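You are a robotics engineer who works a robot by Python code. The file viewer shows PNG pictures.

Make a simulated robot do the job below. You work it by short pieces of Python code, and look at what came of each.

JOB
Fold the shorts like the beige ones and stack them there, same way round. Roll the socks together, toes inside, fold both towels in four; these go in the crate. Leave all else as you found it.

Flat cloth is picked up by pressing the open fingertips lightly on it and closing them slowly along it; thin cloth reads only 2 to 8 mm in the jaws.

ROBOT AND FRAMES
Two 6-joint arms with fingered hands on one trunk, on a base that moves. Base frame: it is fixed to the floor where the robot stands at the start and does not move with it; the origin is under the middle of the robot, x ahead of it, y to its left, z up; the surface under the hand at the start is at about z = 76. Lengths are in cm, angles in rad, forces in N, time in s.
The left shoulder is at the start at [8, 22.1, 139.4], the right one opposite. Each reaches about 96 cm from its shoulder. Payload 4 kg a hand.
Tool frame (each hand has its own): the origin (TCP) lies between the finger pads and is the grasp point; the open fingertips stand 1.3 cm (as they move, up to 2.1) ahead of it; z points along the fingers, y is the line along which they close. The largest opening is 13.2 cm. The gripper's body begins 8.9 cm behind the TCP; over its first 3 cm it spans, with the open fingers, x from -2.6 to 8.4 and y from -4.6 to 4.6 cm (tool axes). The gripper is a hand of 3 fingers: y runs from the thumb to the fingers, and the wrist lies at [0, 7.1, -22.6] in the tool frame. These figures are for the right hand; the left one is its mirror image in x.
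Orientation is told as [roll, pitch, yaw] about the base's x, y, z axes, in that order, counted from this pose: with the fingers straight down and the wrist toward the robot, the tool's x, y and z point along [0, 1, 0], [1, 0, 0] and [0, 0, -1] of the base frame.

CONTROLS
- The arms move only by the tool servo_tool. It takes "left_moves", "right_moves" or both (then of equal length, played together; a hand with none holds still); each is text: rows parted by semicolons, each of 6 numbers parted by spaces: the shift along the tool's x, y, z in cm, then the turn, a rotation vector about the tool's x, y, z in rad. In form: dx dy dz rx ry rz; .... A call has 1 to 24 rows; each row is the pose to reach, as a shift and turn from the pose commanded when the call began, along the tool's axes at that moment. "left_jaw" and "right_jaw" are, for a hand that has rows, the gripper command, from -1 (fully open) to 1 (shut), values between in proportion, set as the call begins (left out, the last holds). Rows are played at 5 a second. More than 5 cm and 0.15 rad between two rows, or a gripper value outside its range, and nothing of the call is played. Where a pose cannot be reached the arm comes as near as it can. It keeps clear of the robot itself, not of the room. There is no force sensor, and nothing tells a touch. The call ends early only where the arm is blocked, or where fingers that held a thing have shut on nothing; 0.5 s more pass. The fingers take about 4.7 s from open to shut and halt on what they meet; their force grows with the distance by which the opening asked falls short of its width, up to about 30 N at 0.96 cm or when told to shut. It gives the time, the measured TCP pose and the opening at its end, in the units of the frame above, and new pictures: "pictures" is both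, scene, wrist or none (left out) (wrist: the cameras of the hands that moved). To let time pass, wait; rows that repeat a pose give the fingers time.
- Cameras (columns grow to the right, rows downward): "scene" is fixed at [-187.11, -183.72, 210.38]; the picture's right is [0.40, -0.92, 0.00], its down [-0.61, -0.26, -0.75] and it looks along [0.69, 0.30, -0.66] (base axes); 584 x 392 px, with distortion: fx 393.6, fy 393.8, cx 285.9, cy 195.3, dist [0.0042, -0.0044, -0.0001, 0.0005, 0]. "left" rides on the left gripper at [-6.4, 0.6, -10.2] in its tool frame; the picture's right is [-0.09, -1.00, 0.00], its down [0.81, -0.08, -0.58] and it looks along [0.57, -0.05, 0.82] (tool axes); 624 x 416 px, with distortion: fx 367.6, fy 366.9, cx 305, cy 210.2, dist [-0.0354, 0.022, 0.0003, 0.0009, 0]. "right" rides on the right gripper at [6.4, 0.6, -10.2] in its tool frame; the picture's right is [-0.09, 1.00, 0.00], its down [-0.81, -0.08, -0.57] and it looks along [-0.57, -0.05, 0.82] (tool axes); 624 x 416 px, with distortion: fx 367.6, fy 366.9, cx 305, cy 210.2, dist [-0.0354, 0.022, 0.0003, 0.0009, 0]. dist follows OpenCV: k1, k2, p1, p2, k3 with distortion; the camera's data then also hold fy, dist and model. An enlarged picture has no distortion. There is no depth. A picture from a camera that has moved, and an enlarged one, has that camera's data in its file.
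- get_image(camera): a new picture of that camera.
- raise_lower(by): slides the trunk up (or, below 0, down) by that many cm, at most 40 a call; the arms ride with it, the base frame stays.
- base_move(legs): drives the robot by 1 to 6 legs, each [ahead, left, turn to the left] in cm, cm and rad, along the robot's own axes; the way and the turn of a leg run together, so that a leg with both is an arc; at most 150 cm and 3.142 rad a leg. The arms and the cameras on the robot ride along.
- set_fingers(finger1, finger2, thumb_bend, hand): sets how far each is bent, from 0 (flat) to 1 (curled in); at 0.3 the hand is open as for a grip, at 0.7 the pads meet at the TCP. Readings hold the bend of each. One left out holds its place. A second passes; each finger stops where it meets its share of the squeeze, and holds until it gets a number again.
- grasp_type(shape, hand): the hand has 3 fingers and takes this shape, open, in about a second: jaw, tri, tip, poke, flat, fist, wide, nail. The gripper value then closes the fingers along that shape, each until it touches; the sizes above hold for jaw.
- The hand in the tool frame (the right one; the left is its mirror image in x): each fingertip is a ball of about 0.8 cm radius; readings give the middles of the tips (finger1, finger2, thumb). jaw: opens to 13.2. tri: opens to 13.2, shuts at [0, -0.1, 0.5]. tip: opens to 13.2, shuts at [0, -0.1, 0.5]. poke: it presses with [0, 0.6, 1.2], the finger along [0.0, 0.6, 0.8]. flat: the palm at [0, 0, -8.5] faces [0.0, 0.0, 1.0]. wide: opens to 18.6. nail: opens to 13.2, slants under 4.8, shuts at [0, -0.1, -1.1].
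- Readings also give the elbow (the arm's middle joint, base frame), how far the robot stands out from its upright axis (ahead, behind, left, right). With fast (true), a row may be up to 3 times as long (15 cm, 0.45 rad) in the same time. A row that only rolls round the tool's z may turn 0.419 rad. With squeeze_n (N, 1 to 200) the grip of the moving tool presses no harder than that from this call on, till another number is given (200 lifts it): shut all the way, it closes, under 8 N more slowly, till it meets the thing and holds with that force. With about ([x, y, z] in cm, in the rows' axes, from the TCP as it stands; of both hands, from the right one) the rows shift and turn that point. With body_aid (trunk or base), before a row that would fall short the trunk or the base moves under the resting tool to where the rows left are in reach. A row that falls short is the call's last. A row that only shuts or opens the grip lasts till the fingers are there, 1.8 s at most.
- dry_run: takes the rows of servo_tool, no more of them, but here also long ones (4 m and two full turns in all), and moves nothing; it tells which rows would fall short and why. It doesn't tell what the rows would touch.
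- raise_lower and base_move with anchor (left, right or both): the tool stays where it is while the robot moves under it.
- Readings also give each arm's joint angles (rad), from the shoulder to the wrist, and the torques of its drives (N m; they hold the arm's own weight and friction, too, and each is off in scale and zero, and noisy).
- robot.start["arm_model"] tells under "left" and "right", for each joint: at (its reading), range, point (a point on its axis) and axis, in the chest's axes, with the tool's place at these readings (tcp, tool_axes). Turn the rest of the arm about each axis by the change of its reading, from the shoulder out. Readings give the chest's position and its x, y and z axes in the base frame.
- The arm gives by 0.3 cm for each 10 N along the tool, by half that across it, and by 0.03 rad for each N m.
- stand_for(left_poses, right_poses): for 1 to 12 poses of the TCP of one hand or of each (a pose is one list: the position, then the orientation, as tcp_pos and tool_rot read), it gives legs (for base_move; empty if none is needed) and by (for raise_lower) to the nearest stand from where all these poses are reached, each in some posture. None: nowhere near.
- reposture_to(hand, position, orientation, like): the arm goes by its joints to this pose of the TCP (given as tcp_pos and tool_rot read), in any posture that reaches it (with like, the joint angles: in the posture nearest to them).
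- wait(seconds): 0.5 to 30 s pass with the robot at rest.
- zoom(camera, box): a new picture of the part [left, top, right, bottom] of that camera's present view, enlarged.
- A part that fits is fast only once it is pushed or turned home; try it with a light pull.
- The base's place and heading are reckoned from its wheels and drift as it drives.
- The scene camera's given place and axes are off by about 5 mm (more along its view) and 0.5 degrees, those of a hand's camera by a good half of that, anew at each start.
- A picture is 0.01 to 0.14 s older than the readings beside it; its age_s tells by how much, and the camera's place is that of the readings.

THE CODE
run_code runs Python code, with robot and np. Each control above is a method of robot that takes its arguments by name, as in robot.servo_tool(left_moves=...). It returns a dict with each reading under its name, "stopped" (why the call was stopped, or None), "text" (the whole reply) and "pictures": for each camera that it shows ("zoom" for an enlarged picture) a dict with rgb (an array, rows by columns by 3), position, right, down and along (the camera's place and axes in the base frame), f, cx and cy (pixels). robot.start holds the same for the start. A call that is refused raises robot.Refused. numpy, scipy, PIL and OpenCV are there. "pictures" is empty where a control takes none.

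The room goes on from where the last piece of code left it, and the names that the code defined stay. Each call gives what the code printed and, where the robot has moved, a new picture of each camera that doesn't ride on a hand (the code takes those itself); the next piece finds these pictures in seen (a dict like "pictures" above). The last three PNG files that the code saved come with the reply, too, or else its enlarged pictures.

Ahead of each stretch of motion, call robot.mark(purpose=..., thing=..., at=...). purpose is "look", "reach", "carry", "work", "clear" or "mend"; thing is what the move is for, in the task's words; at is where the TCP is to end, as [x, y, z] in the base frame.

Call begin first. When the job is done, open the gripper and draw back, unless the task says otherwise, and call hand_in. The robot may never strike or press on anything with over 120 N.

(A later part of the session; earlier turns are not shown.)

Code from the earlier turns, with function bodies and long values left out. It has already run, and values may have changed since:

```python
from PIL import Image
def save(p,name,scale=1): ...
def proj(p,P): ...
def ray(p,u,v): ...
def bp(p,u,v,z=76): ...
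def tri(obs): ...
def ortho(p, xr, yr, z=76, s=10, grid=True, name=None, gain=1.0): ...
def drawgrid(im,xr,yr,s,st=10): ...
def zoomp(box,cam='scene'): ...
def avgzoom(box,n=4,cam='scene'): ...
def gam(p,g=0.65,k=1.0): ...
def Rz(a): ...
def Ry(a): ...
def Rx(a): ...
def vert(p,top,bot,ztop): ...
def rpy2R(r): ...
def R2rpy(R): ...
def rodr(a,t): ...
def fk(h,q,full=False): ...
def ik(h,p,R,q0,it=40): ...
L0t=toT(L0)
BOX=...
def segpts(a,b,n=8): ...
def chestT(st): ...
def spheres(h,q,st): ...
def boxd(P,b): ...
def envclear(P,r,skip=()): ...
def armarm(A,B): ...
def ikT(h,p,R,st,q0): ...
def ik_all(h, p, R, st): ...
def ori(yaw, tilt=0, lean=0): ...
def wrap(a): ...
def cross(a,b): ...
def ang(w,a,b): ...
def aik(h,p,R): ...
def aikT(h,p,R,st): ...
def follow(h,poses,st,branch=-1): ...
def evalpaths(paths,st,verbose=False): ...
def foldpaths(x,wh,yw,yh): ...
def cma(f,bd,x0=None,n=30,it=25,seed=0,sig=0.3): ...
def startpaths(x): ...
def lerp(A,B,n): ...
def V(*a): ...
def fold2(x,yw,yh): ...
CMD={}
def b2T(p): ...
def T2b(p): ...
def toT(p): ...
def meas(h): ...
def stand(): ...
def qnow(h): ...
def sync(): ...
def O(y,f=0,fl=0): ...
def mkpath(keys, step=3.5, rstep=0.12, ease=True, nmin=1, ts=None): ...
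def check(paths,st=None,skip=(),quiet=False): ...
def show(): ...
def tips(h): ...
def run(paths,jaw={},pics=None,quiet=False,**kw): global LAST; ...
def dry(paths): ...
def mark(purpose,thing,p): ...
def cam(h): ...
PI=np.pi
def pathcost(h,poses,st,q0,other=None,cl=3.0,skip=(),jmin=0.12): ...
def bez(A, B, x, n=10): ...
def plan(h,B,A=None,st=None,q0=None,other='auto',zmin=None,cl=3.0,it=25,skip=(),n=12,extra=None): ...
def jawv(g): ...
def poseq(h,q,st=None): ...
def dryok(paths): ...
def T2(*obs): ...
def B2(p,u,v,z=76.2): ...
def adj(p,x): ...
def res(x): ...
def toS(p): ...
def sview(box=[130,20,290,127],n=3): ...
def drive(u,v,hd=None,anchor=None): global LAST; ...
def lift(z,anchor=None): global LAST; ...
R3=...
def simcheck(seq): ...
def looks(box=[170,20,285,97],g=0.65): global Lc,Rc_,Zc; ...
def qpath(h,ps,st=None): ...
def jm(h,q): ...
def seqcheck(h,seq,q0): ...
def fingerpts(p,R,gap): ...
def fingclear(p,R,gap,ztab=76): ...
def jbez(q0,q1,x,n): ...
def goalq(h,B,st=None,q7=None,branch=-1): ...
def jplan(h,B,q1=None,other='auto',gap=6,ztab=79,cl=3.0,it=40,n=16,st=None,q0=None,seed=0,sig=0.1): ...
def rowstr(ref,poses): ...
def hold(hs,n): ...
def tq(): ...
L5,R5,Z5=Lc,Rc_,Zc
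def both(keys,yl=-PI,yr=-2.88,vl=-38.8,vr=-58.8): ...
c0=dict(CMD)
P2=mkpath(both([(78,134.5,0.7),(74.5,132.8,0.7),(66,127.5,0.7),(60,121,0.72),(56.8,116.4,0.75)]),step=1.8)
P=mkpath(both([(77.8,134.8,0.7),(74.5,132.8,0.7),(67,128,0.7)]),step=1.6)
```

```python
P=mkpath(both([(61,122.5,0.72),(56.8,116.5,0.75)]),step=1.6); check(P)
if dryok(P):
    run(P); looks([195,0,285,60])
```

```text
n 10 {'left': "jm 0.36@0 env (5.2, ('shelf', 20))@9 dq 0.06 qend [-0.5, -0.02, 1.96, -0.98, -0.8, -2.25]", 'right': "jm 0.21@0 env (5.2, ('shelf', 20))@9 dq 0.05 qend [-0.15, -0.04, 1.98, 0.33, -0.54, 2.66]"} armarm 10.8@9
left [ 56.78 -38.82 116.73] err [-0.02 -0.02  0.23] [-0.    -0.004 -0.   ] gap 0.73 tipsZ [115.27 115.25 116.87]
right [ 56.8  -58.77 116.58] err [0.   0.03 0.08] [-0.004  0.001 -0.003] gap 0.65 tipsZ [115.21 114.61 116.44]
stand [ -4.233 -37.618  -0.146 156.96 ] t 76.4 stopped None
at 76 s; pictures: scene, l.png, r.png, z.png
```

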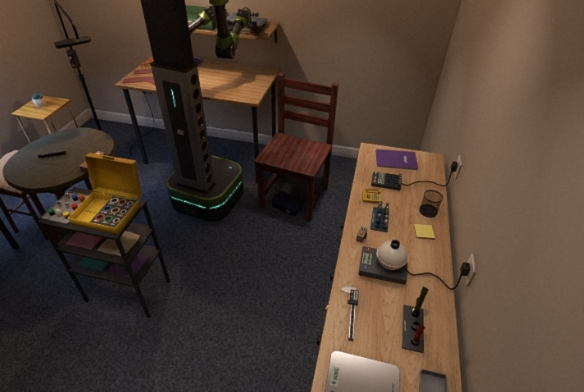

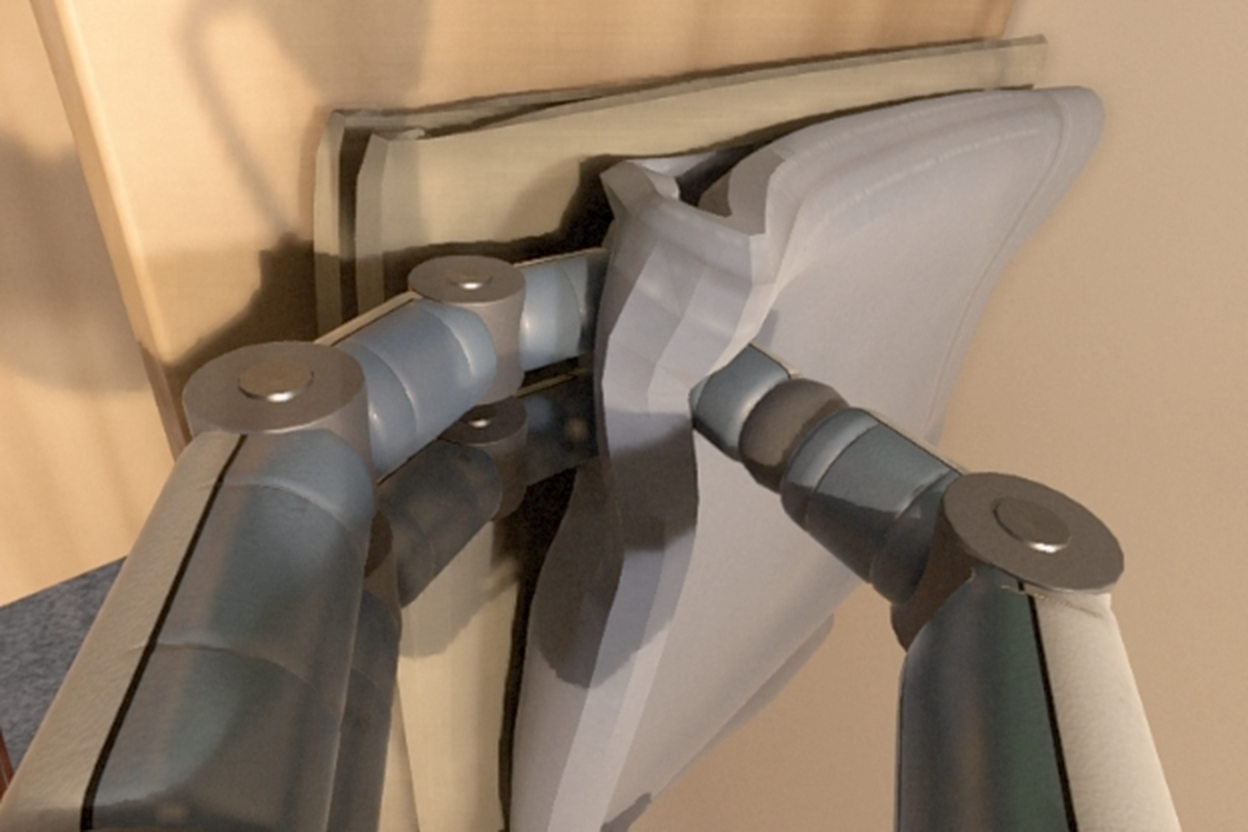

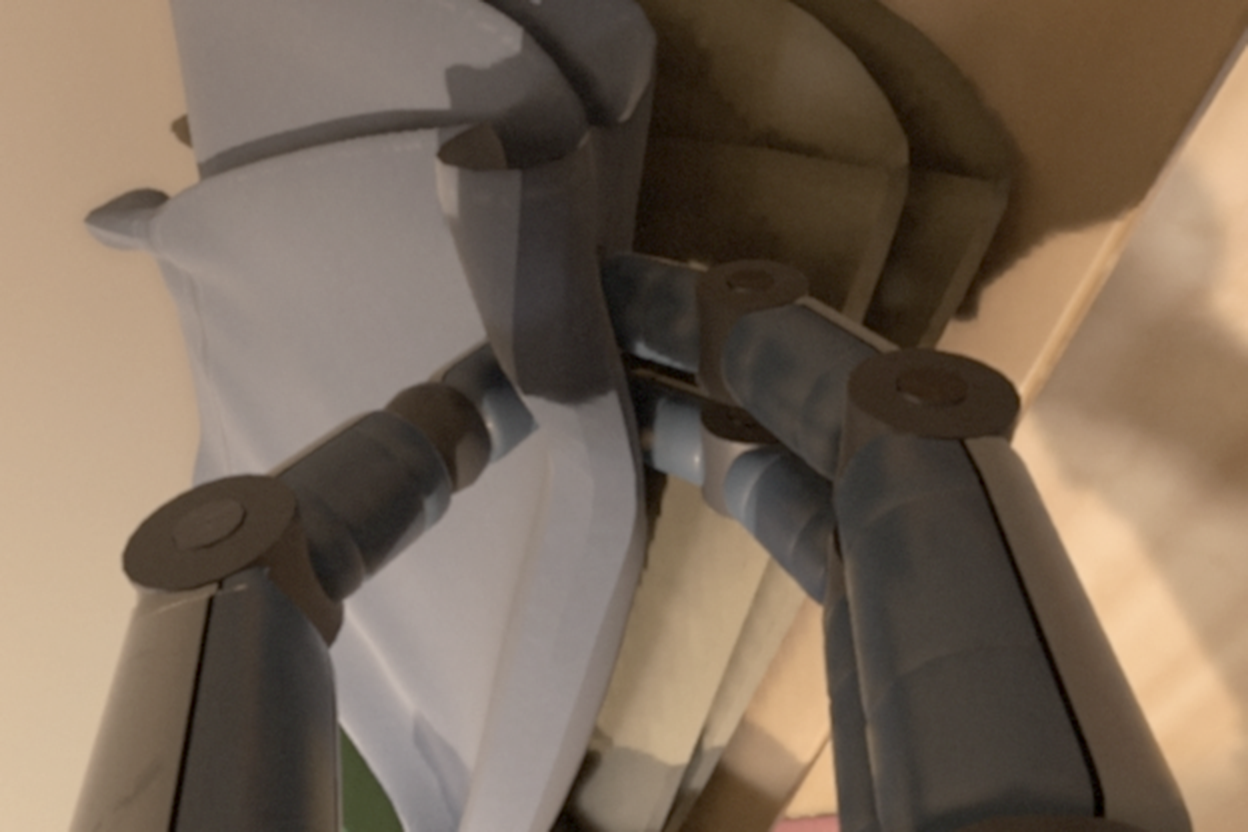

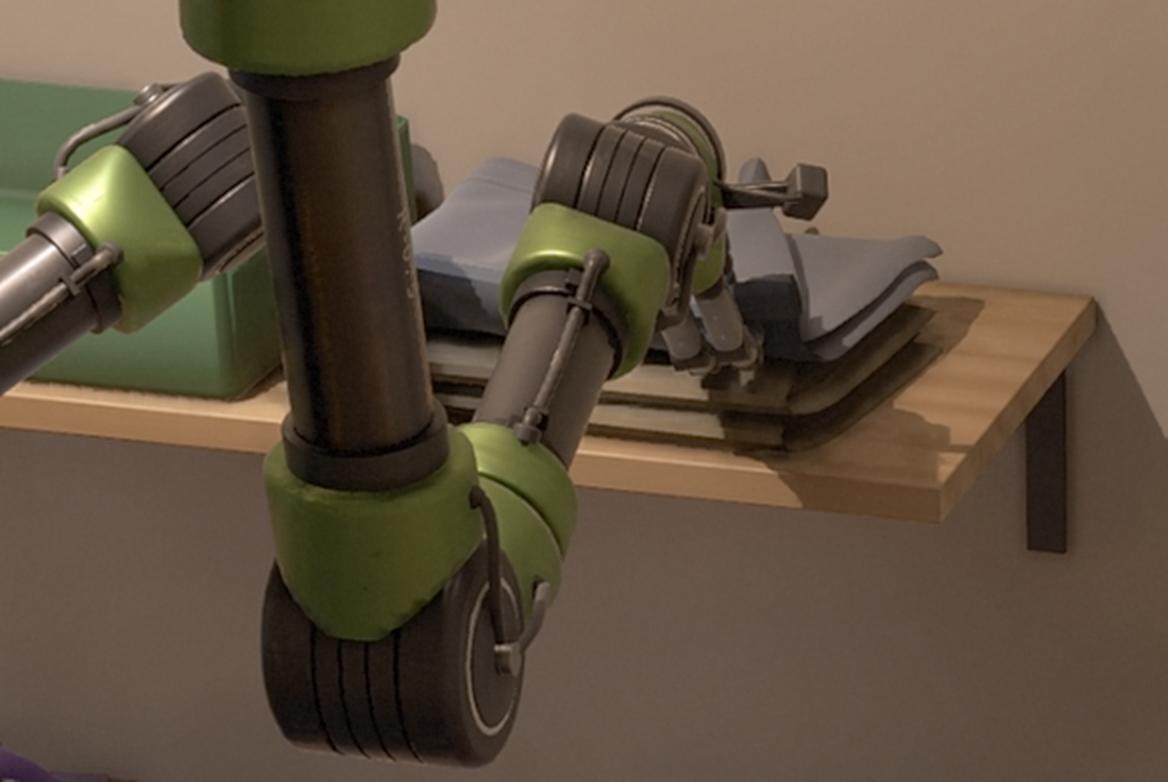

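```python
print('waist L',T2((Lc,1095,92),(Zc,495,158)),'waist R',T2((Rc_,88,218),(Zc,755,160)),'left edge',B2(Lc,800,130,115.3))
P=mkpath(both([(56.0,116.5,0.8)]),step=0.5); run(P,quiet=True)
mark('clear','shorts',V(46,-38.8,121))
P=mkpath(both([(56.3,117.3,0.8),(55.6,118.2,0.8)]),step=0.4,nmin=7); run(P,jaw={'left':jawv(4.5),'right':jawv(4.5)},quiet=True)
P=mkpath(both([(52,119.5,0.75),(46.5,122.5,0.55)]),step=2); check(P)
if dryok(P): run(P); looks([195,0,285,60])
```

```text
waist L (array([ 81.1 , -36.04, 115.77]), [0.21, 0.21]) waist R (array([ 85.99, -50.59, 116.  ]), [0.43, 0.43]) left edge [ 63.  -35.8 115.3]
n 6 {'left': "jm 0.26@5 env (7.5, ('shelf', 20))@0 dq 0.10 qend [-0.64, -0.05, 2.31, -0.79, -1.25, -2.52]", 'right': "jm 0.16@5 env (7.5, ('shelf', 20))@0 dq 0.13 qend [-0.15, -0.11, 2.37, 0.19, -1.04, 2.84]"} armarm 10.8@0
left [ 46.39 -38.73 122.62] err [-0.11  0.07  0.12] [ 0.     0.002 -0.001] gap 4.5 tipsZ [119.78 119.79 123.07]
right [ 46.44 -58.79 122.55] err [-0.06  0.01  0.05] [ 0.002  0.001 -0.002] gap 4.55 tipsZ [119.98 119.6  123.03]
stand [ -4.334 -37.613  -0.146 156.96 ] t 81.4 stopped None
at 81 s; pictures: scene, l.png, r.png, z.png
```

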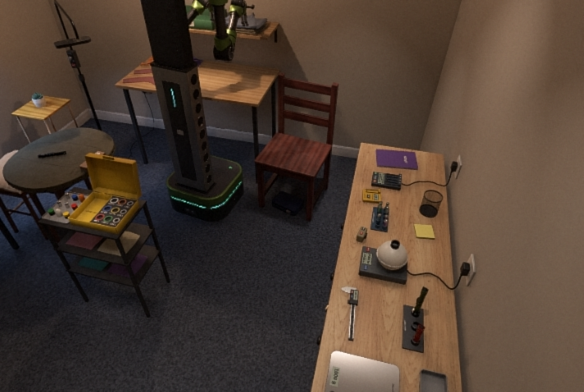

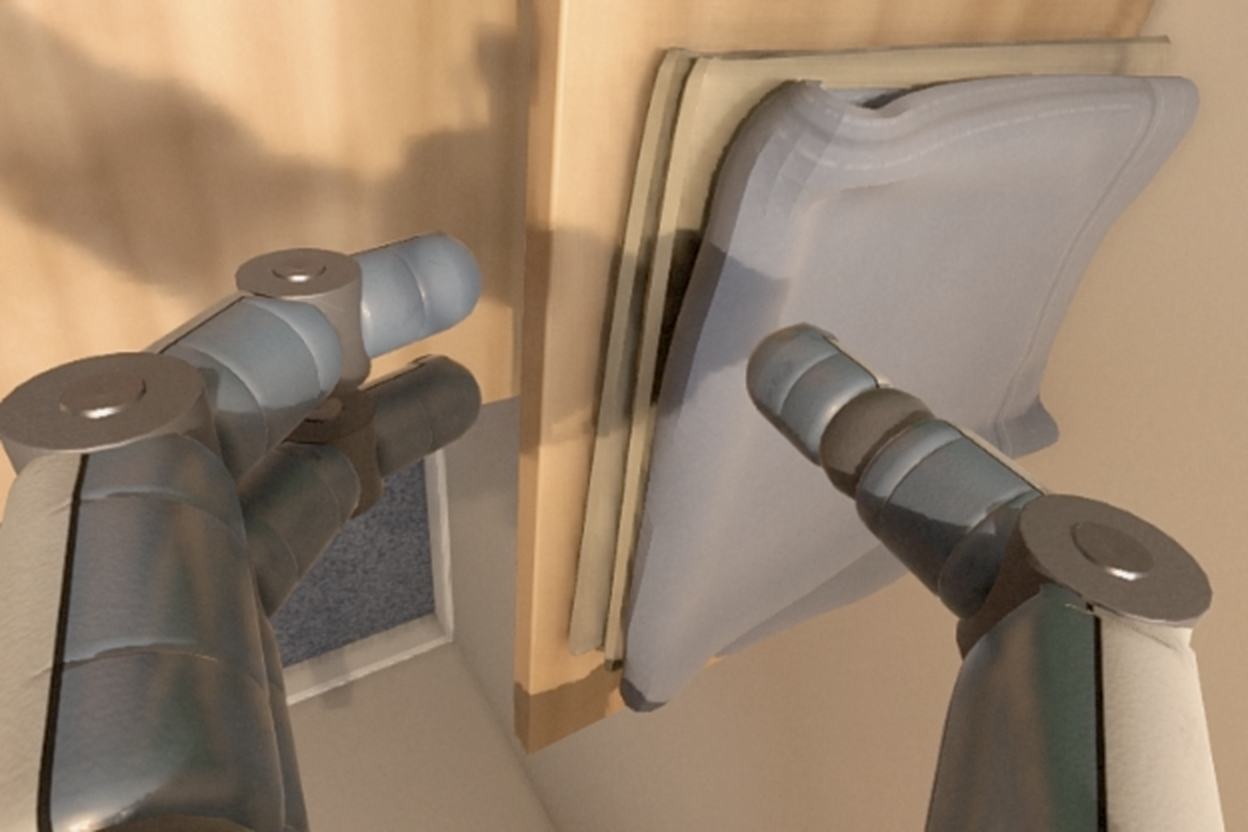

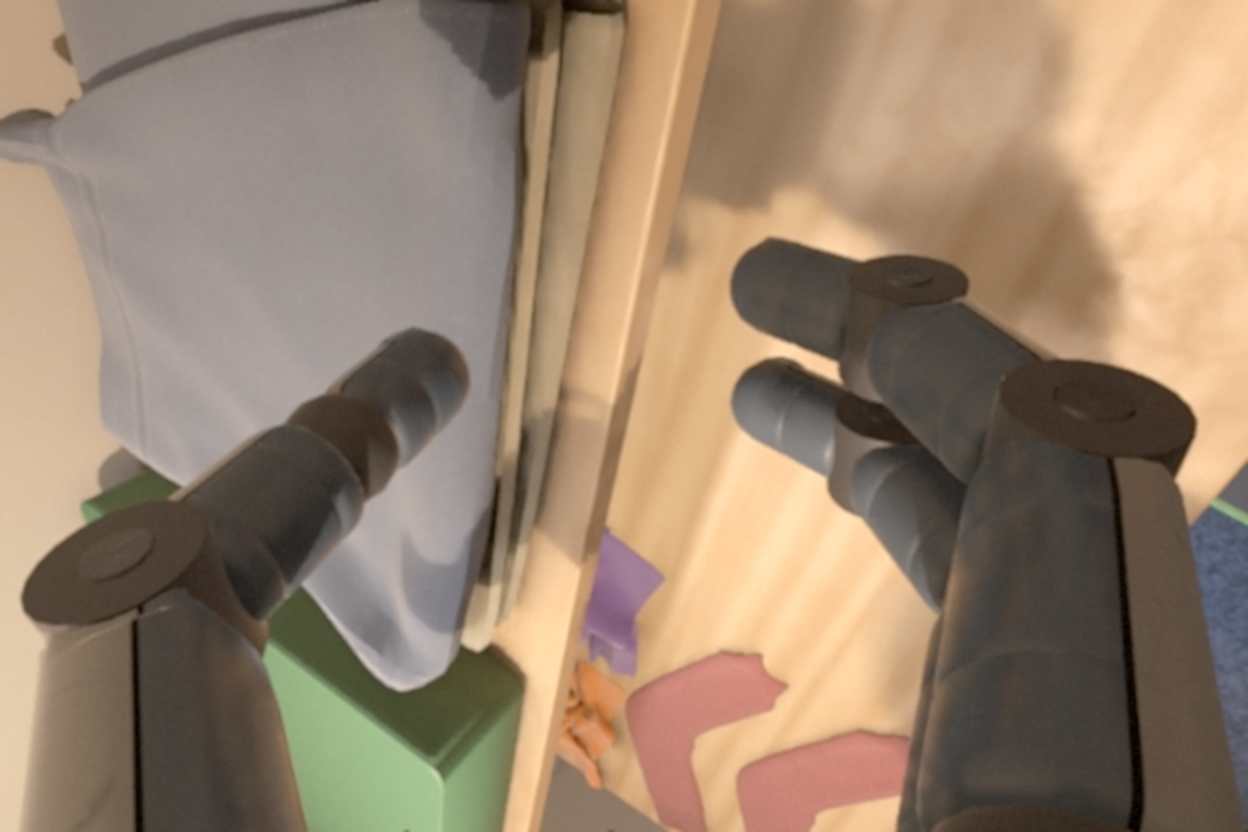

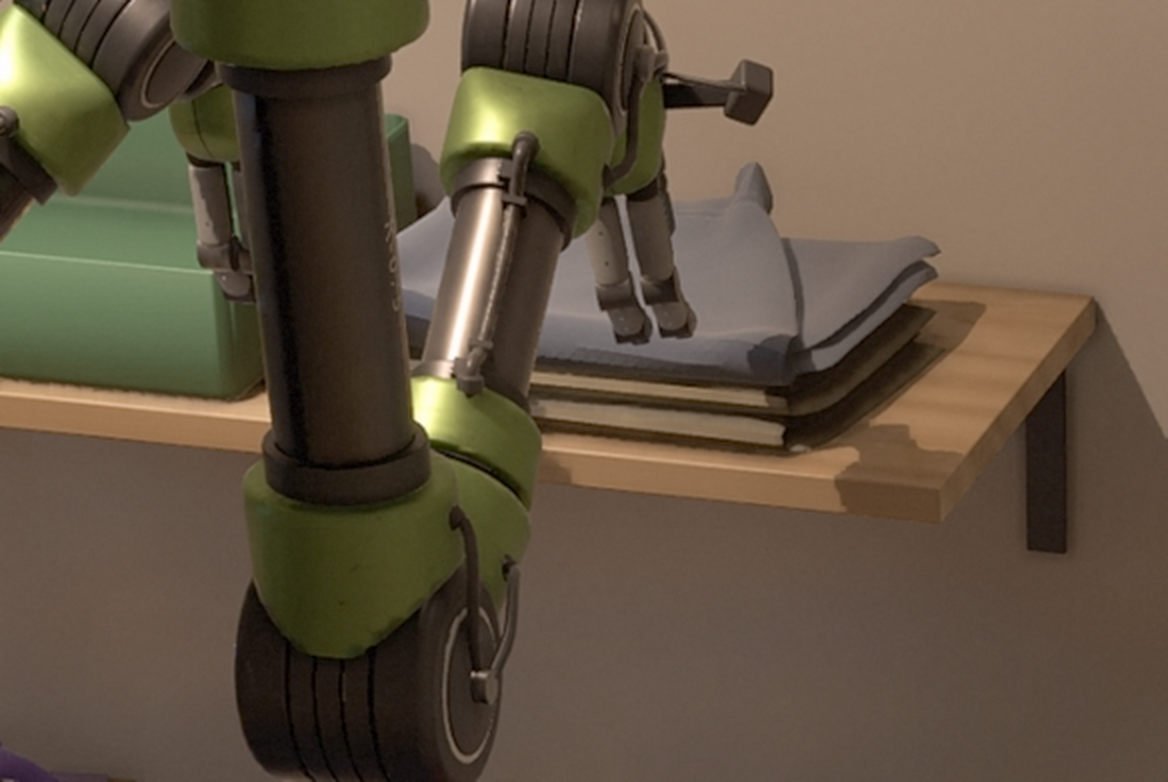

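```python
Zs=sview([108,45,178,92]); save(gam(Zs),'z.png',2)
a=ortho(gam(R5),(15,85),(-15,48),76.2,12,name='o0.png')
a=ortho(gam(Rc_),(15,85),(-15,48),76.2,12,False); b=ortho(gam(Zs),(15,85),(-15,48),76.2,12,False)
Image.fromarray(np.hstack([drawgrid(a,(15,85),(-15,48),12),drawgrid(b,(15,85),(-15,48),12)])).save('o1.png')
```

```text
at 81 s; pictures: z.png, o0.png, o1.png
```

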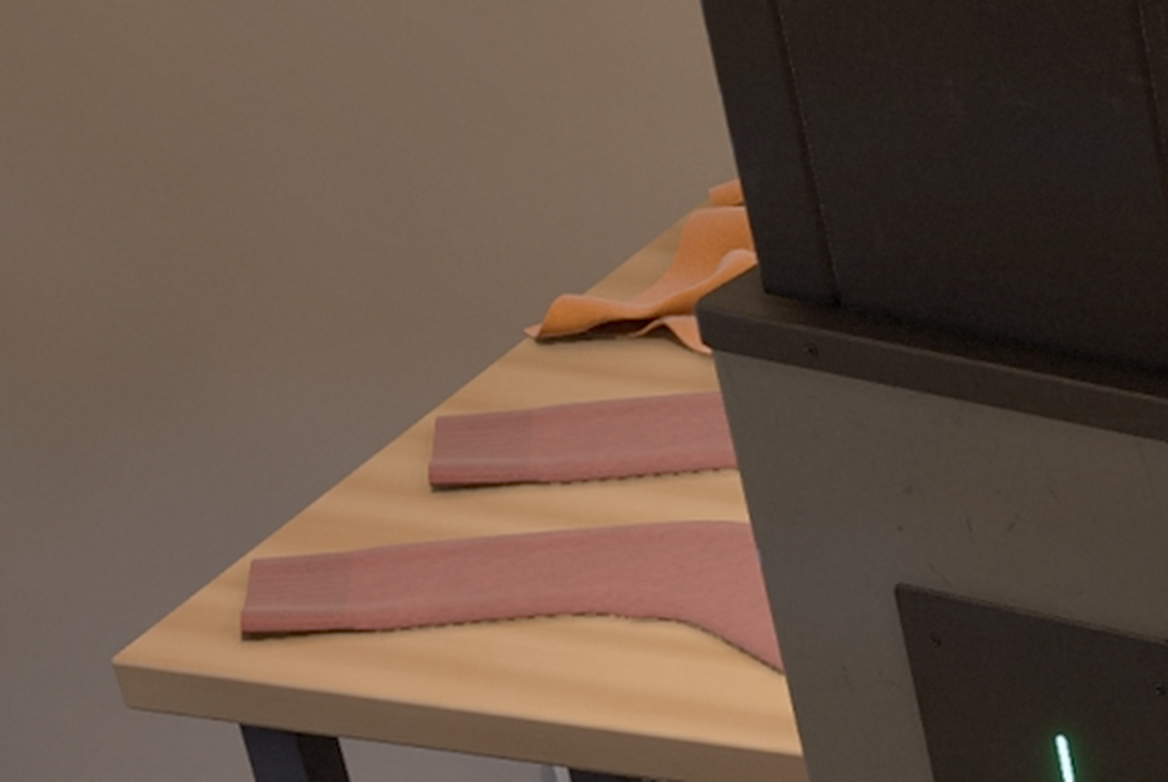

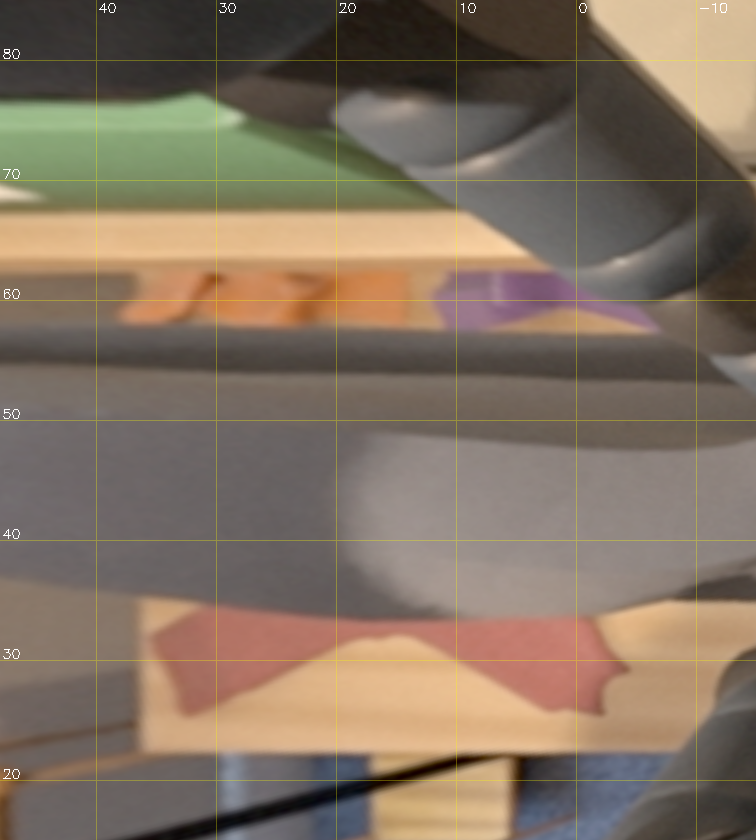

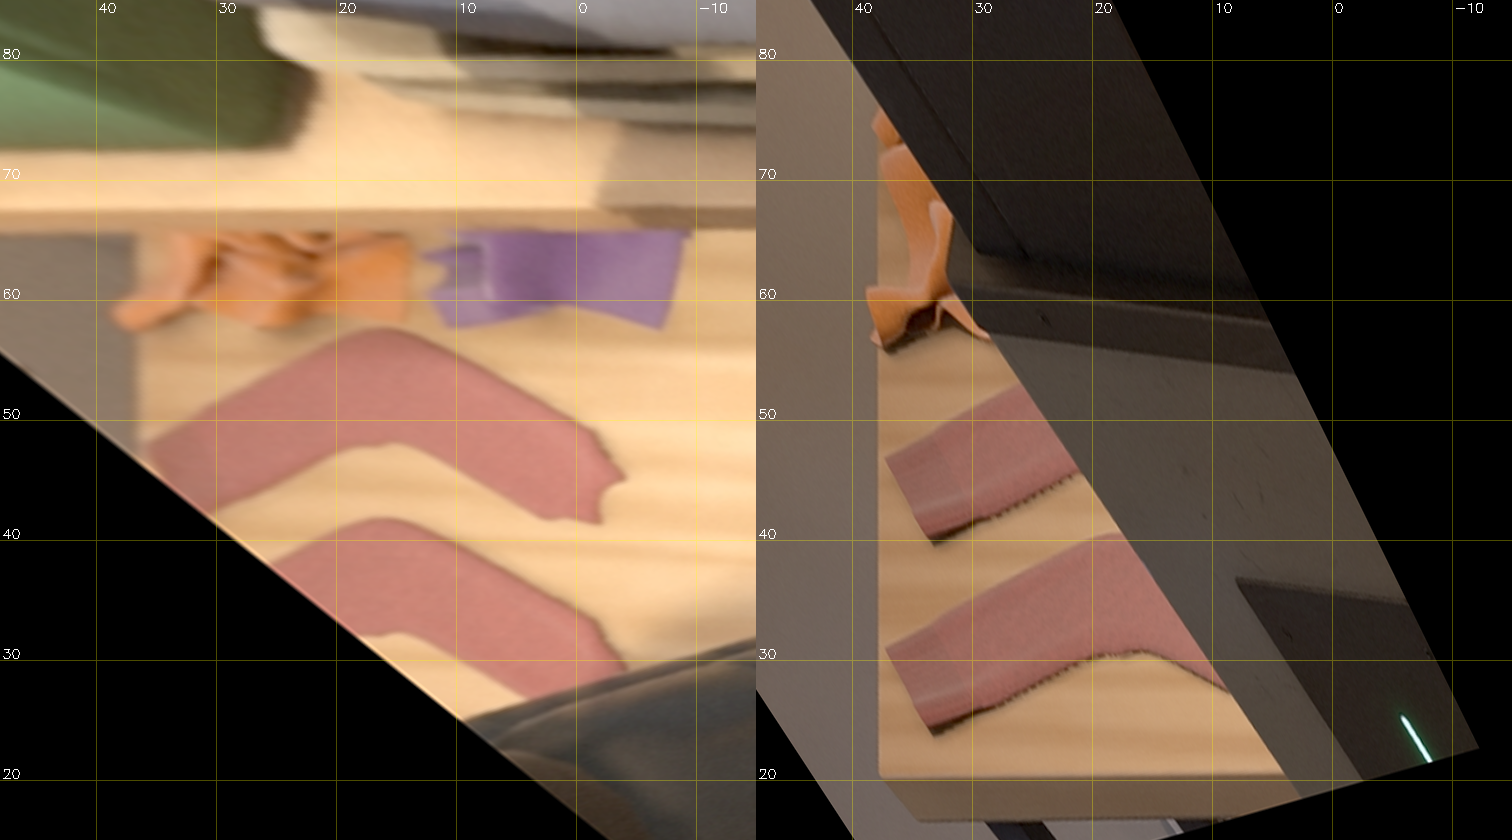

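```python
Zl=sview([30,0,150,80]); save(gam(Zl,0.55),'z.png',2)
Zr=sview([0,110,170,224]); save(gam(Zr,0.55),'z2.png',2)
print('leg foot',B2(R5,1090,560,0),'rim',[B2(R5,1140,680,z) for z in(60,70,75)],'pole',B2(R5,730,640,0))
print('R3 legs',B2(R3,380,643,0),B2(R3,297,632,0))
```

```text
leg foot [-73.9  40.3   0. ] rim [array([-44. ,  15.5,  60. ]), array([-33.5,   5.5,  70. ]), array([-28.3,   0.5,  75. ])] pole [-1.  96.2  0. ]
R3 legs [-74.8  42.5  -0. ] [-70.2  57.4   0. ]
at 81 s; pictures: z.png, z2.png
```

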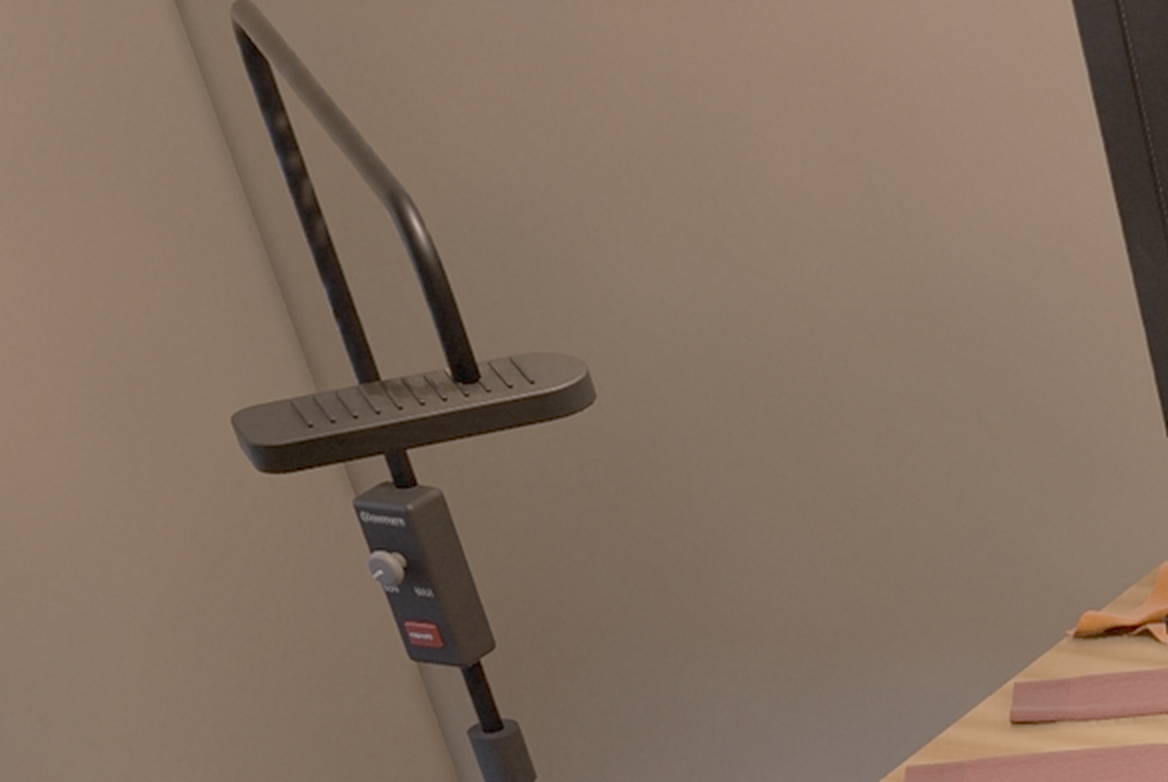

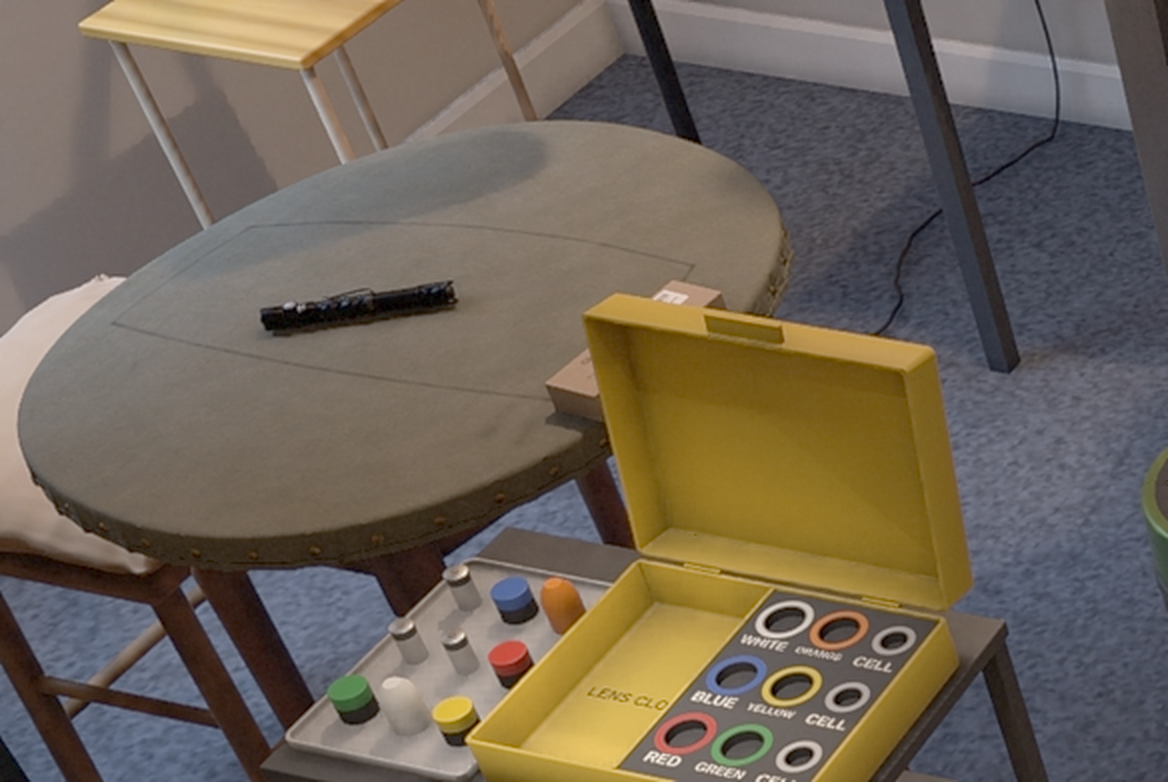

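```python
def onvert(p,u,v,xy):
    d=ray(p,u/2,v/2); c=p['position']; t=((np.array(xy)-c[:2])@d[:2])/(d[:2]@d[:2]); return np.round(c+t*d,1)
# pole from scene + start left cam + R5
def vline(p,u,v):
    d=ray(p,u/2,v/2); return p['position'][:2],d[:2]/np.linalg.norm(d[:2])
def xing(ls):
    A=np.zeros((2,2));b=np.zeros(2)
    for c,d in ls: M=np.eye(2)-np.outer(d,d);A+=M;b+=M@c
    return np.round(np.linalg.solve(A,b),1)
print('pole',xing([vline(Zl,480,690),vline(R5,730,700)]),xing([vline(Zl,480,690),vline(L0t,1200,25)]))
top=onvert(Zl,242,12,(8.5,55)); print('top',top)
for dz in (0,-4,-8):
    k=B2(Zl,405,200,top[2]+dz); j=onvert(Zl,465,380,k[:2]); print('knee',k,'joint',j,'head ends',[B2(Zl,u,v,j[2]) for u,v in[(235,420),(260,445),(590,372),(560,352)]])
for z_ in(60,70,75): print(z_,[B2(Zr,u,v,z_) for u,v in[(780,230),(700,150),(560,122),(600,435),(300,540),(25,400)]])
print('table leg',B2(Zr,1003,370,0))
```

```text
pole [ 9.6 54.7] [ 9.7 54.8]
top [  9.1  54.3 135.3]
knee [-18.9  21.3 135.3] joint [-18.9  21.3 125. ] head ends [array([-28. ,  30.1, 125. ]), array([-30.8,  26.2, 125. ]), array([-15.6,  15.2, 125. ]), array([-13.3,  18.9, 125. ])]
knee [ -8.6  30.6 131.3] joint [ -8.6  30.6 120.5] head ends [array([-18.3,  39.7, 120.5]), array([-21.3,  35.6, 120.5]), array([ -5.3,  24.1, 120.5]), array([ -2.8,  27.9, 120.5])]
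knee [  1.7  39.9 127.3] joint [  1.7  39.9 115.9] head ends [array([ -8.4,  49.6, 115.9]), array([-11.5,  45.3, 115.9]), array([  5.3,  33.1, 115.9]), array([  7.9,  37.2, 115.9])]
60 [array([-27.7,  12.8,  60. ]), array([-17.3,  28.6,  60. ]), array([-16.6,  45.3,  60. ]), array([-60.1,   9.9,  60. ]), array([-79.1,  25.4,  60. ]), array([-69.3,  62. ,  60. ])]
70 [array([-40. ,   1.8,  70. ]), array([-30.3,  16.6,  70. ]), array([-29.5,  32.2,  70. ]), array([-70.2,  -0.8,  70. ]), array([-87.9,  13.6,  70. ]), array([-78.8,  47.8,  70. ])]
75 [array([-46.1,  -3.7,  75. ]), array([-36.7,  10.5,  75. ]), array([-36. ,  25.6,  75. ]), array([-75.2,  -6.2,  75. ]), array([-92.3,   7.6,  75. ]), array([-83.5,  40.6,  75. ])]
table leg [25.5 33.8  0. ]
at 81 s; pictures: none, as the robot has not moved
```

```python
BOX.pop('lamp'); BOX['lampA']=([-32,15,120],[-12,31,137]); BOX['lampB']=([-22,23,116],[-2,41,135]); BOX['lampC']=([-12,32,112],[9,56,136]); BOX['pole']=([4,49,0],[15,60,136])
BOX['table']=([21.7,-72.7,72],[82,37.5,76])
def OR(phi,lean,f=0.0):
    # roll direction = +v turned by phi; thumb in front; lean>0: hand body over the front (cuff) side
    return Rz(phi)@Rx(-lean)@Ry(-f)@ori(-PI/2)
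print(OR(0,0.5)[:,2],OR(0,0)[:,1])
for z_ in(128,135,142):
  for u0 in(-4,-8):
    st=(u0,-7,-0.146,z_); print('z',z_,'u',u0)
    print('  stack',evalpaths({'left':lerp((V(46.2,30.2,77.5),O(-1.12)),(V(30.5,30.2,80),O(-1.12,0.15)),4),'right':lerp((V(45.6,3,77.5),O(-2.02)),(V(30,3,80),O(-2.02)),4)},st,True))
    for h in('right','left'):
      for phi,u_,v_ in[(-0.4,32,-8),(0,37,-8),(0.4,37,-8)]:
        ps=[(V(u_,v_,77.5+3*max(0,a)),OR(phi,a)) for a in np.linspace(-0.8,1.45,8)]
        r_=evalpaths({h:ps},st,True); print('  ',h,phi,r_[h] if isinstance(r_,dict) else r_)
```

```text
[ 0.    -0.479 -0.878] [ 0. -1.  0.]
z 128 u -4
  stack {'left': {'jm': 0.03, 'env': (5.9, ('shelf', 14)), 'sing': np.float64(1.85), 'q0': [0.38, 0.16, 1.76, -0.75, -1.98, -1.65], 'q1': [0.56, -0.3, 2.32, -0.67, -1.85, -1.74]}, 'right': {'jm': 0.16, 'env': (7.8, ('shelf', 14)), 'sing': np.float64(1.26), 'q0': [-0.72, 0.33, 1.54, 0.36, -1.26, 2.59], 'q1': [-0.94, 0.03, 2.0, 0.21, -1.37, 2.85]}, 'armarm': 12.7}
   right -0.4 {'jm': -0.16, 'env': (4.0, ('table', 18)), 'sing': np.float64(1.06), 'q0': [-0.26, -0.4, 1.97, 1.49, -1.06, 1.61], 'q1': [-0.96, 0.59, 0.87, -0.29, -2.16, 2.71]}
   right 0 {'jm': -0.05, 'env': (4.0, ('table', 18)), 'sing': np.float64(1.52), 'q0': [-0.17, -0.05, 1.67, 1.5, -1.55, 1.62], 'q1': [-1.02, 0.55, 0.94, -0.51, -2.06, 2.34]}
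   right 0.4 {'jm': 0.01, 'env': (4.0, ('table', 18)), 'sing': np.float64(1.86), 'q0': [-0.2, 0.17, 1.4, 1.5, -1.91, 1.55], 'q1': [-1.13, 0.33, 1.28, -0.67, -1.99, 1.99]}
   left -0.4 {'jm': -0.35, 'env': (4.0, ('table', 18)), 'sing': np.float64(1.91), 'q0': [-1.04, 0.17, 1.41, -1.47, -2.36, -1.51], 'q1': [0.09, -0.13, 1.85, 0.75, -1.91, -1.73]}
   left 0 {'jm': -0.51, 'env': (4.0, ('table', 18)), 'sing': np.float64(1.67), 'q0': [-0.82, 0.41, 1.07, -1.31, -2.51, -1.31], 'q1': [0.14, -0.23, 1.93, 0.76, -1.67, -1.47]}
   left 0.4 {'jm': -0.7, 'env': (4.0, ('table', 18)), 'sing': np.float64(1.31), 'q0': [-0.68, 0.56, 0.82, -0.94, -2.71, -0.92], 'q1': [0.06, -0.45, 2.1, 0.68, -1.31, -1.15]}
z 128 u -8
  stack {'left': {'jm': 0.04, 'env': (3.7, ('lampB', 0)), 'sing': np.float64(1.9), 'q0': [0.36, 0.26, 1.63, -0.74, -1.96, -1.61], 'q1': [0.51, -0.19, 2.24, -0.68, -1.9, -1.71]}, 'right': {'jm': 0.22, 'env': (7.8, ('shelf', 14)), 'sing': np.float64(1.23), 'q0': [-0.67, 0.42, 1.4, 0.39, -1.23, 2.53], 'q1': [-0.87, 0.1, 1.91, 0.26, -1.37, 2.78]}, 'armarm': 13.3}
   right -0.4 {'jm': -0.04, 'env': (4.0, ('table', 18)), 'sing': np.float64(1.08), 'q0': [-0.24, -0.3, 1.89, 1.47, -1.08, 1.64], 'q1': [-0.91, 0.73, 0.62, -0.31, -2.04, 2.69]}
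   right 0 {'jm': 0.05, 'env': (4.0, ('table', 18)), 'sing': np.float64(1.53), 'q0': [-0.17, 0.05, 1.55, 1.5, -1.55, 1.61], 'q1': [-0.97, 0.66, 0.74, -0.52, -1.96, 2.34]}
   right 0.4 {'jm': 0.07, 'env': (4.0, ('table', 18)), 'sing': np.float64(1.86), 'q0': [-0.2, 0.29, 1.24, 1.48, -1.91, 1.5], 'q1': [-1.07, 0.41, 1.17, -0.68, -1.92, 1.96]}
   left -0.4 {'jm': -0.27, 'env': (3.7, ('lampB', 0)), 'sing': np.float64(1.91), 'q0': [-0.96, 0.22, 1.34, -1.47, -2.28, -1.5], 'q1': [0.1, -0.03, 1.74, 0.75, -1.91, -1.73]}
   left 0 {'jm': -0.43, 'env': (3.7, ('lampB', 0)), 'sing': np.float64(1.68), 'q0': [-0.76, 0.5, 0.93, -1.28, -2.44, -1.25], 'q1': [0.14, -0.12, 1.83, 0.76, -1.68, -1.47]}
   left 0.4 {'jm': -0.6, 'env': (3.7, ('lampB', 0)), 'sing': np.float64(1.35), 'q0': [-0.63, 0.71, 0.56, -0.84, -2.6, -0.79], 'q1': [0.07, -0.34, 2.03, 0.67, -1.35, -1.14]}
z 135 u -4
  stack {'left': {'jm': 0.07, 'env': (5.9, ('shelf', 14)), 'sing': np.float64(1.67), 'q0': [0.38, 0.14, 1.59, -0.71, -1.83, -1.51], 'q1': [0.56, -0.34, 2.15, -0.64, -1.67, -1.6]}, 'right': {'jm': 0.2, 'env': (7.8, ('shelf', 14)), 'sing': np.float64(1.08), 'q0': [-0.72, 0.31, 1.36, 0.39, -1.08, 2.51], 'q1': [-0.94, -0.02, 1.84, 0.23, -1.17, 2.8]}, 'armarm': 13.9}
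   right -0.4 ('right', 'unreachable')
   right 0 {'jm': 0.18, 'env': (4.0, ('table', 18)), 'sing': np.float64(1.44), 'q0': [-0.17, -0.02, 1.43, 1.5, -1.53, 1.41], 'q1': [-1.03, 0.68, 0.49, -0.46, -1.78, 2.5]}
   right 0.4 {'jm': 0.12, 'env': (4.0, ('table', 18)), 'sing': np.float64(1.71), 'q0': [-0.2, 0.22, 1.13, 1.42, -1.89, 1.31], 'q1': [-1.13, 0.38, 1.01, -0.62, -1.81, 2.14]}
   left -0.4 {'jm': -0.31, 'env': (4.0, ('table', 18)), 'sing': np.float64(1.75), 'q0': [-1.04, 0.21, 1.14, -1.26, -2.31, -1.2], 'q1': [0.09, -0.12, 1.63, 0.71, -1.76, -1.87]}
   left 0 {'jm': -0.39, 'env': (4.0, ('table', 18)), 'sing': np.float64(1.52), 'q0': [-0.82, 0.51, 0.68, -0.99, -2.4, -0.9], 'q1': [0.14, -0.21, 1.72, 0.75, -1.52, -1.61]}
   left 0.4 ('left', 'unreachable')
z 135 u -8
  stack {'left': {'jm': 0.19, 'env': (3.7, ('lampB', 0)), 'sing': np.float64(1.72), 'q0': [0.36, 0.24, 1.45, -0.7, -1.82, -1.47], 'q1': [0.51, -0.24, 2.07, -0.65, -1.72, -1.57]}, 'right': {'jm': 0.28, 'env': (7.8, ('shelf', 14)), 'sing': np.float64(1.05), 'q0': [-0.67, 0.41, 1.2, 0.43, -1.05, 2.44], 'q1': [-0.87, 0.06, 1.76, 0.27, -1.17, 2.72]}, 'armarm': 14.3}
   right -0.4 ('right', 'unreachable')
   right 0 ('right', 'unreachable')
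   right 0.4 {'jm': 0.13, 'env': (4.0, ('table', 18)), 'sing': np.float64(1.71), 'q0': [-0.2, 0.35, 0.93, 1.4, -1.88, 1.25], 'q1': [-1.07, 0.46, 0.87, -0.64, -1.73, 2.12]}
   left -0.4 {'jm': -0.22, 'env': (3.7, ('lampB', 0)), 'sing': np.float64(1.76), 'q0': [-0.96, 0.27, 1.06, -1.28, -2.23, -1.21], 'q1': [0.1, -0.02, 1.52, 0.71, -1.76, -1.87]}
   left 0 {'jm': -0.27, 'env': (3.7, ('lampB', 0)), 'sing': np.float64(1.53), 'q0': [-0.76, 0.69, 0.36, -0.94, -2.27, -0.78], 'q1': [0.14, -0.11, 1.62, 0.75, -1.53, -1.61]}
   left 0.4 ('left', 'unreachable')
z 142 u -4
  stack {'left': {'jm': 0.06, 'env': (5.9, ('shelf', 14)), 'sing': np.float64(1.51), 'q0': [0.38, 0.15, 1.37, -0.68, -1.67, -1.38], 'q1': [0.56, -0.35, 1.95, -0.64, -1.51, -1.48]}, 'right': {'jm': 0.26, 'env': (7.8, ('shelf', 14)), 'sing': np.float64(0.88), 'q0': [-0.72, 0.34, 1.11, 0.45, -0.88, 2.4], 'q1': [-0.94, -0.02, 1.65, 0.25, -0.97, 2.75]}, 'armarm': 14.7}
   right -0.4 ('right', 'unreachable')
   right 0 ('right', 'unreachable')
   right 0.4 {'jm': 0.18, 'env': (4.0, ('table', 18)), 'sing': np.float64(1.54), 'q0': [-0.2, 0.35, 0.71, 1.33, -1.83, 1.02], 'q1': [-1.13, 0.53, 0.53, -0.6, -1.54, 2.33]}
   left -0.4 {'jm': -0.19, 'env': (4.0, ('table', 18)), 'sing': np.float64(1.56), 'q0': [-1.04, 0.34, 0.72, -1.04, -2.2, -0.86], 'q1': [0.09, -0.07, 1.37, 0.7, -1.6, -2.0]}
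   left 0 ('left', 'unreachable')
   left 0.4 ('left', 'unreachable')
z 142 u -8
  stack {'left': {'jm': 0.35, 'env': (4.6, ('lampB', 1)), 'sing': np.float64(1.56), 'q0': [0.36, 0.26, 1.22, -0.68, -1.65, -1.34], 'q1': [0.51, -0.25, 1.87, -0.64, -1.56, -1.45]}, 'right': {'jm': 0.34, 'env': (7.8, ('shelf', 14)), 'sing': np.float64(0.84), 'q0': [-0.67, 0.46, 0.93, 0.5, -0.84, 2.32], 'q1': [-0.87, 0.05, 1.56, 0.31, -0.98, 2.66]}, 'armarm': 15.0}
   right -0.4 ('right', 'unreachable')
   right 0 ('right', 'unreachable')
   right 0.4 ('right', 'unreachable')
   left -0.4 {'jm': -0.1, 'env': (4.0, ('table', 18)), 'sing': np.float64(1.57), 'q0': [-0.96, 0.42, 0.59, -1.08, -2.11, -0.85], 'q1': [0.1, 0.04, 1.25, 0.7, -1.59, -2.02]}
   left 0 ('left', 'unreachable')
   left 0.4 ('left', 'unreachable')
at 81 s; pictures: none, as the robot has not moved
```

```python
P=mkpath({'left':[(V(43,-32,120),O(-2.4,0.35)),(V(42,-24,117),O(-1.5,0.3))],'right':[(V(43,-57,120),O(-2.5,0.35)),(V(41,-50,116),O(-2.02,0.25))]},step=3,rstep=0.12); check(P)
stS=(-6,-8,-0.146,135); dS=V(-1.7,29.6,0)
simcheck([(stand(),P)]+[((-6,-8,-0.146,157-d),{h:[(P[h][-1][0]+dS-V(0,0,d),P[h][-1][1])] for h in P}) for d in (0,8,15,22)])
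if dryok(P):
    mark('reach','socks',V(40.3,5.6,95)); run(P,jaw={'left':jawv(4.2),'right':jawv(4.2)},quiet=True); drive(-6,-8); lift(135); looks([195,0,285,60])
```

```text
n 15 {'left': "jm -0.17@14 env (12.8, ('crate', 18))@14 dq 0.08 qend [-0.31, -0.01, 2.28, -0.93, -2.18, -1.53]", 'right': "jm 0.18@3 env (12.4, ('shelf', 21))@14 dq 0.06 qend [-0.28, -0.03, 2.25, 0.54, -1.55, 2.25]"} armarm 11.4@0
{'left': "jm -0.17@14 env (12.8, ('crate', 18))@14 q [-0.31, -0.01, 2.28, -0.93, -2.18, -1.53]", 'right': "jm 0.18@3 env (12.4, ('shelf', 21))@14 q [-0.28, -0.03, 2.25, 0.54, -1.55, 2.25]"} aa 11.4
{'left': "jm -0.17@0 env (9.3, ('lampB', 6))@0 q [-0.31, -0.01, 2.28, -0.93, -2.18, -1.53]", 'right': "jm 0.32@0 env (12.9, ('crate', 19))@0 q [-0.28, -0.03, 2.25, 0.54, -1.55, 2.25]"} aa 13.8
{'left': "jm -0.17@0 env (8.7, ('lampB', 2))@0 q [-0.31, -0.01, 2.28, -0.93, -2.18, -1.53]", 'right': "jm 0.32@0 env (9.2, ('crate', 19))@0 q [-0.28, -0.03, 2.25, 0.54, -1.55, 2.25]"} aa 13.8
{'left': "jm -0.17@0 env (7.2, ('lampB', 1))@0 q [-0.31, -0.01, 2.28, -0.93, -2.18, -1.53]", 'right': "jm 0.32@0 env (6.5, ('shelf', 19))@0 q [-0.28, -0.03, 2.25, 0.54, -1.55, 2.25]"} aa 13.8
{'left': "jm -0.17@0 env (5.6, ('lampB', 0))@0 q [-0.31, -0.01, 2.28, -0.93, -2.18, -1.53]", 'right': "jm 0.32@0 env (6.9, ('shelf', 19))@0 q [-0.28, -0.03, 2.25, 0.54, -1.55, 2.25]"} aa 13.8
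left hand would fall short: row 12, 13, 14, 15 (row 12: joint 5 at its end (1 is at the shoulder); short by 0.9 cm and 0.105 rad; no clear posture reaches the last pose from here; it does with the base 0.0 cm ahead and -10.0 to the left; it does with the tool turned by [0.052, -0.262, 0.0] rad about the base axes; with body_aid the robot looks for a place from which the rows are in reach)
at 81 s; pictures: scene
```

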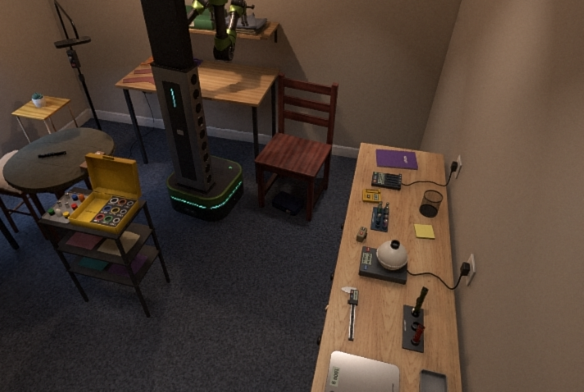

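```python
P=mkpath({'left':[(V(44,-32,120),O(-2.4,0.5)),(V(44,-24,116),O(-1.65,0.55))],'right':[(V(43,-57,120),O(-2.5,0.35)),(V(41,-50,116),O(-2.02,0.25))]},step=3,rstep=0.12); check(P)
simcheck([(stand(),P)]+[((-6,-8,-0.146,157-d),{h:[(P[h][-1][0]+dS-V(0,0,d),P[h][-1][1])] for h in P}) for d in (8,22)])
if dryok(P):
    mark('reach','socks',V(42.3,5.6,94)); run(P,jaw={'left':jawv(4.2),'right':jawv(4.2)},quiet=True); drive(-6,-8); lift(135); looks([195,0,285,60])
```

```text
n 13 {'left': "jm 0.15@12 env (11.6, ('shelf', 21))@12 dq 0.11 qend [-0.37, -0.16, 2.31, -0.94, -1.86, -1.36]", 'right': "jm 0.18@2 env (12.4, ('shelf', 21))@12 dq 0.07 qend [-0.28, -0.03, 2.25, 0.54, -1.55, 2.25]"} armarm 11.5@0
{'left': "jm 0.15@12 env (11.6, ('shelf', 21))@12 q [-0.37, -0.16, 2.31, -0.94, -1.86, -1.36]", 'right': "jm 0.18@2 env (12.4, ('shelf', 21))@12 q [-0.28, -0.03, 2.25, 0.54, -1.55, 2.25]"} aa 11.5
{'left': "jm 0.15@0 env (5.1, ('lampB', 6))@0 q [-0.37, -0.16, 2.31, -0.94, -1.86, -1.35]", 'right': "jm 0.32@0 env (9.2, ('crate', 19))@0 q [-0.28, -0.03, 2.25, 0.54, -1.55, 2.25]"} aa 12.8
{'left': "jm 0.15@0 env (5.6, ('lampB', 0))@0 q [-0.37, -0.16, 2.31, -0.94, -1.86, -1.35]", 'right': "jm 0.32@0 env (6.9, ('shelf', 19))@0 q [-0.28, -0.03, 2.25, 0.54, -1.55, 2.25]"} aa 12.8
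left [ 42.16   6.09 116.1 ] err [0. 0. 0.] [0. 0. 0.] gap 4.24 tipsZ [114.19 115.35 115.11]
right [ 39.21 -19.91 116.08] err [0. 0. 0.] [0. 0. 0.] gap 4.24 tipsZ [114.8  114.21 115.19]
stand [ -6.053  -7.701  -0.144 156.96 ] t 87.8 stopped None
left [42.18  6.13 94.28] err [0. 0. 0.] [0. 0. 0.] gap 4.24 tipsZ [92.37 93.53 93.29]
right [ 39.2  -19.82  94.23] err [0. 0. 0.] [0. 0. 0.] gap 4.24 tipsZ [92.95 92.36 93.34]
stand [ -6.061  -7.618  -0.144 135.01 ] t 90.9 stopped None
at 91 s; pictures: scene, l.png, r.png, z.png
```

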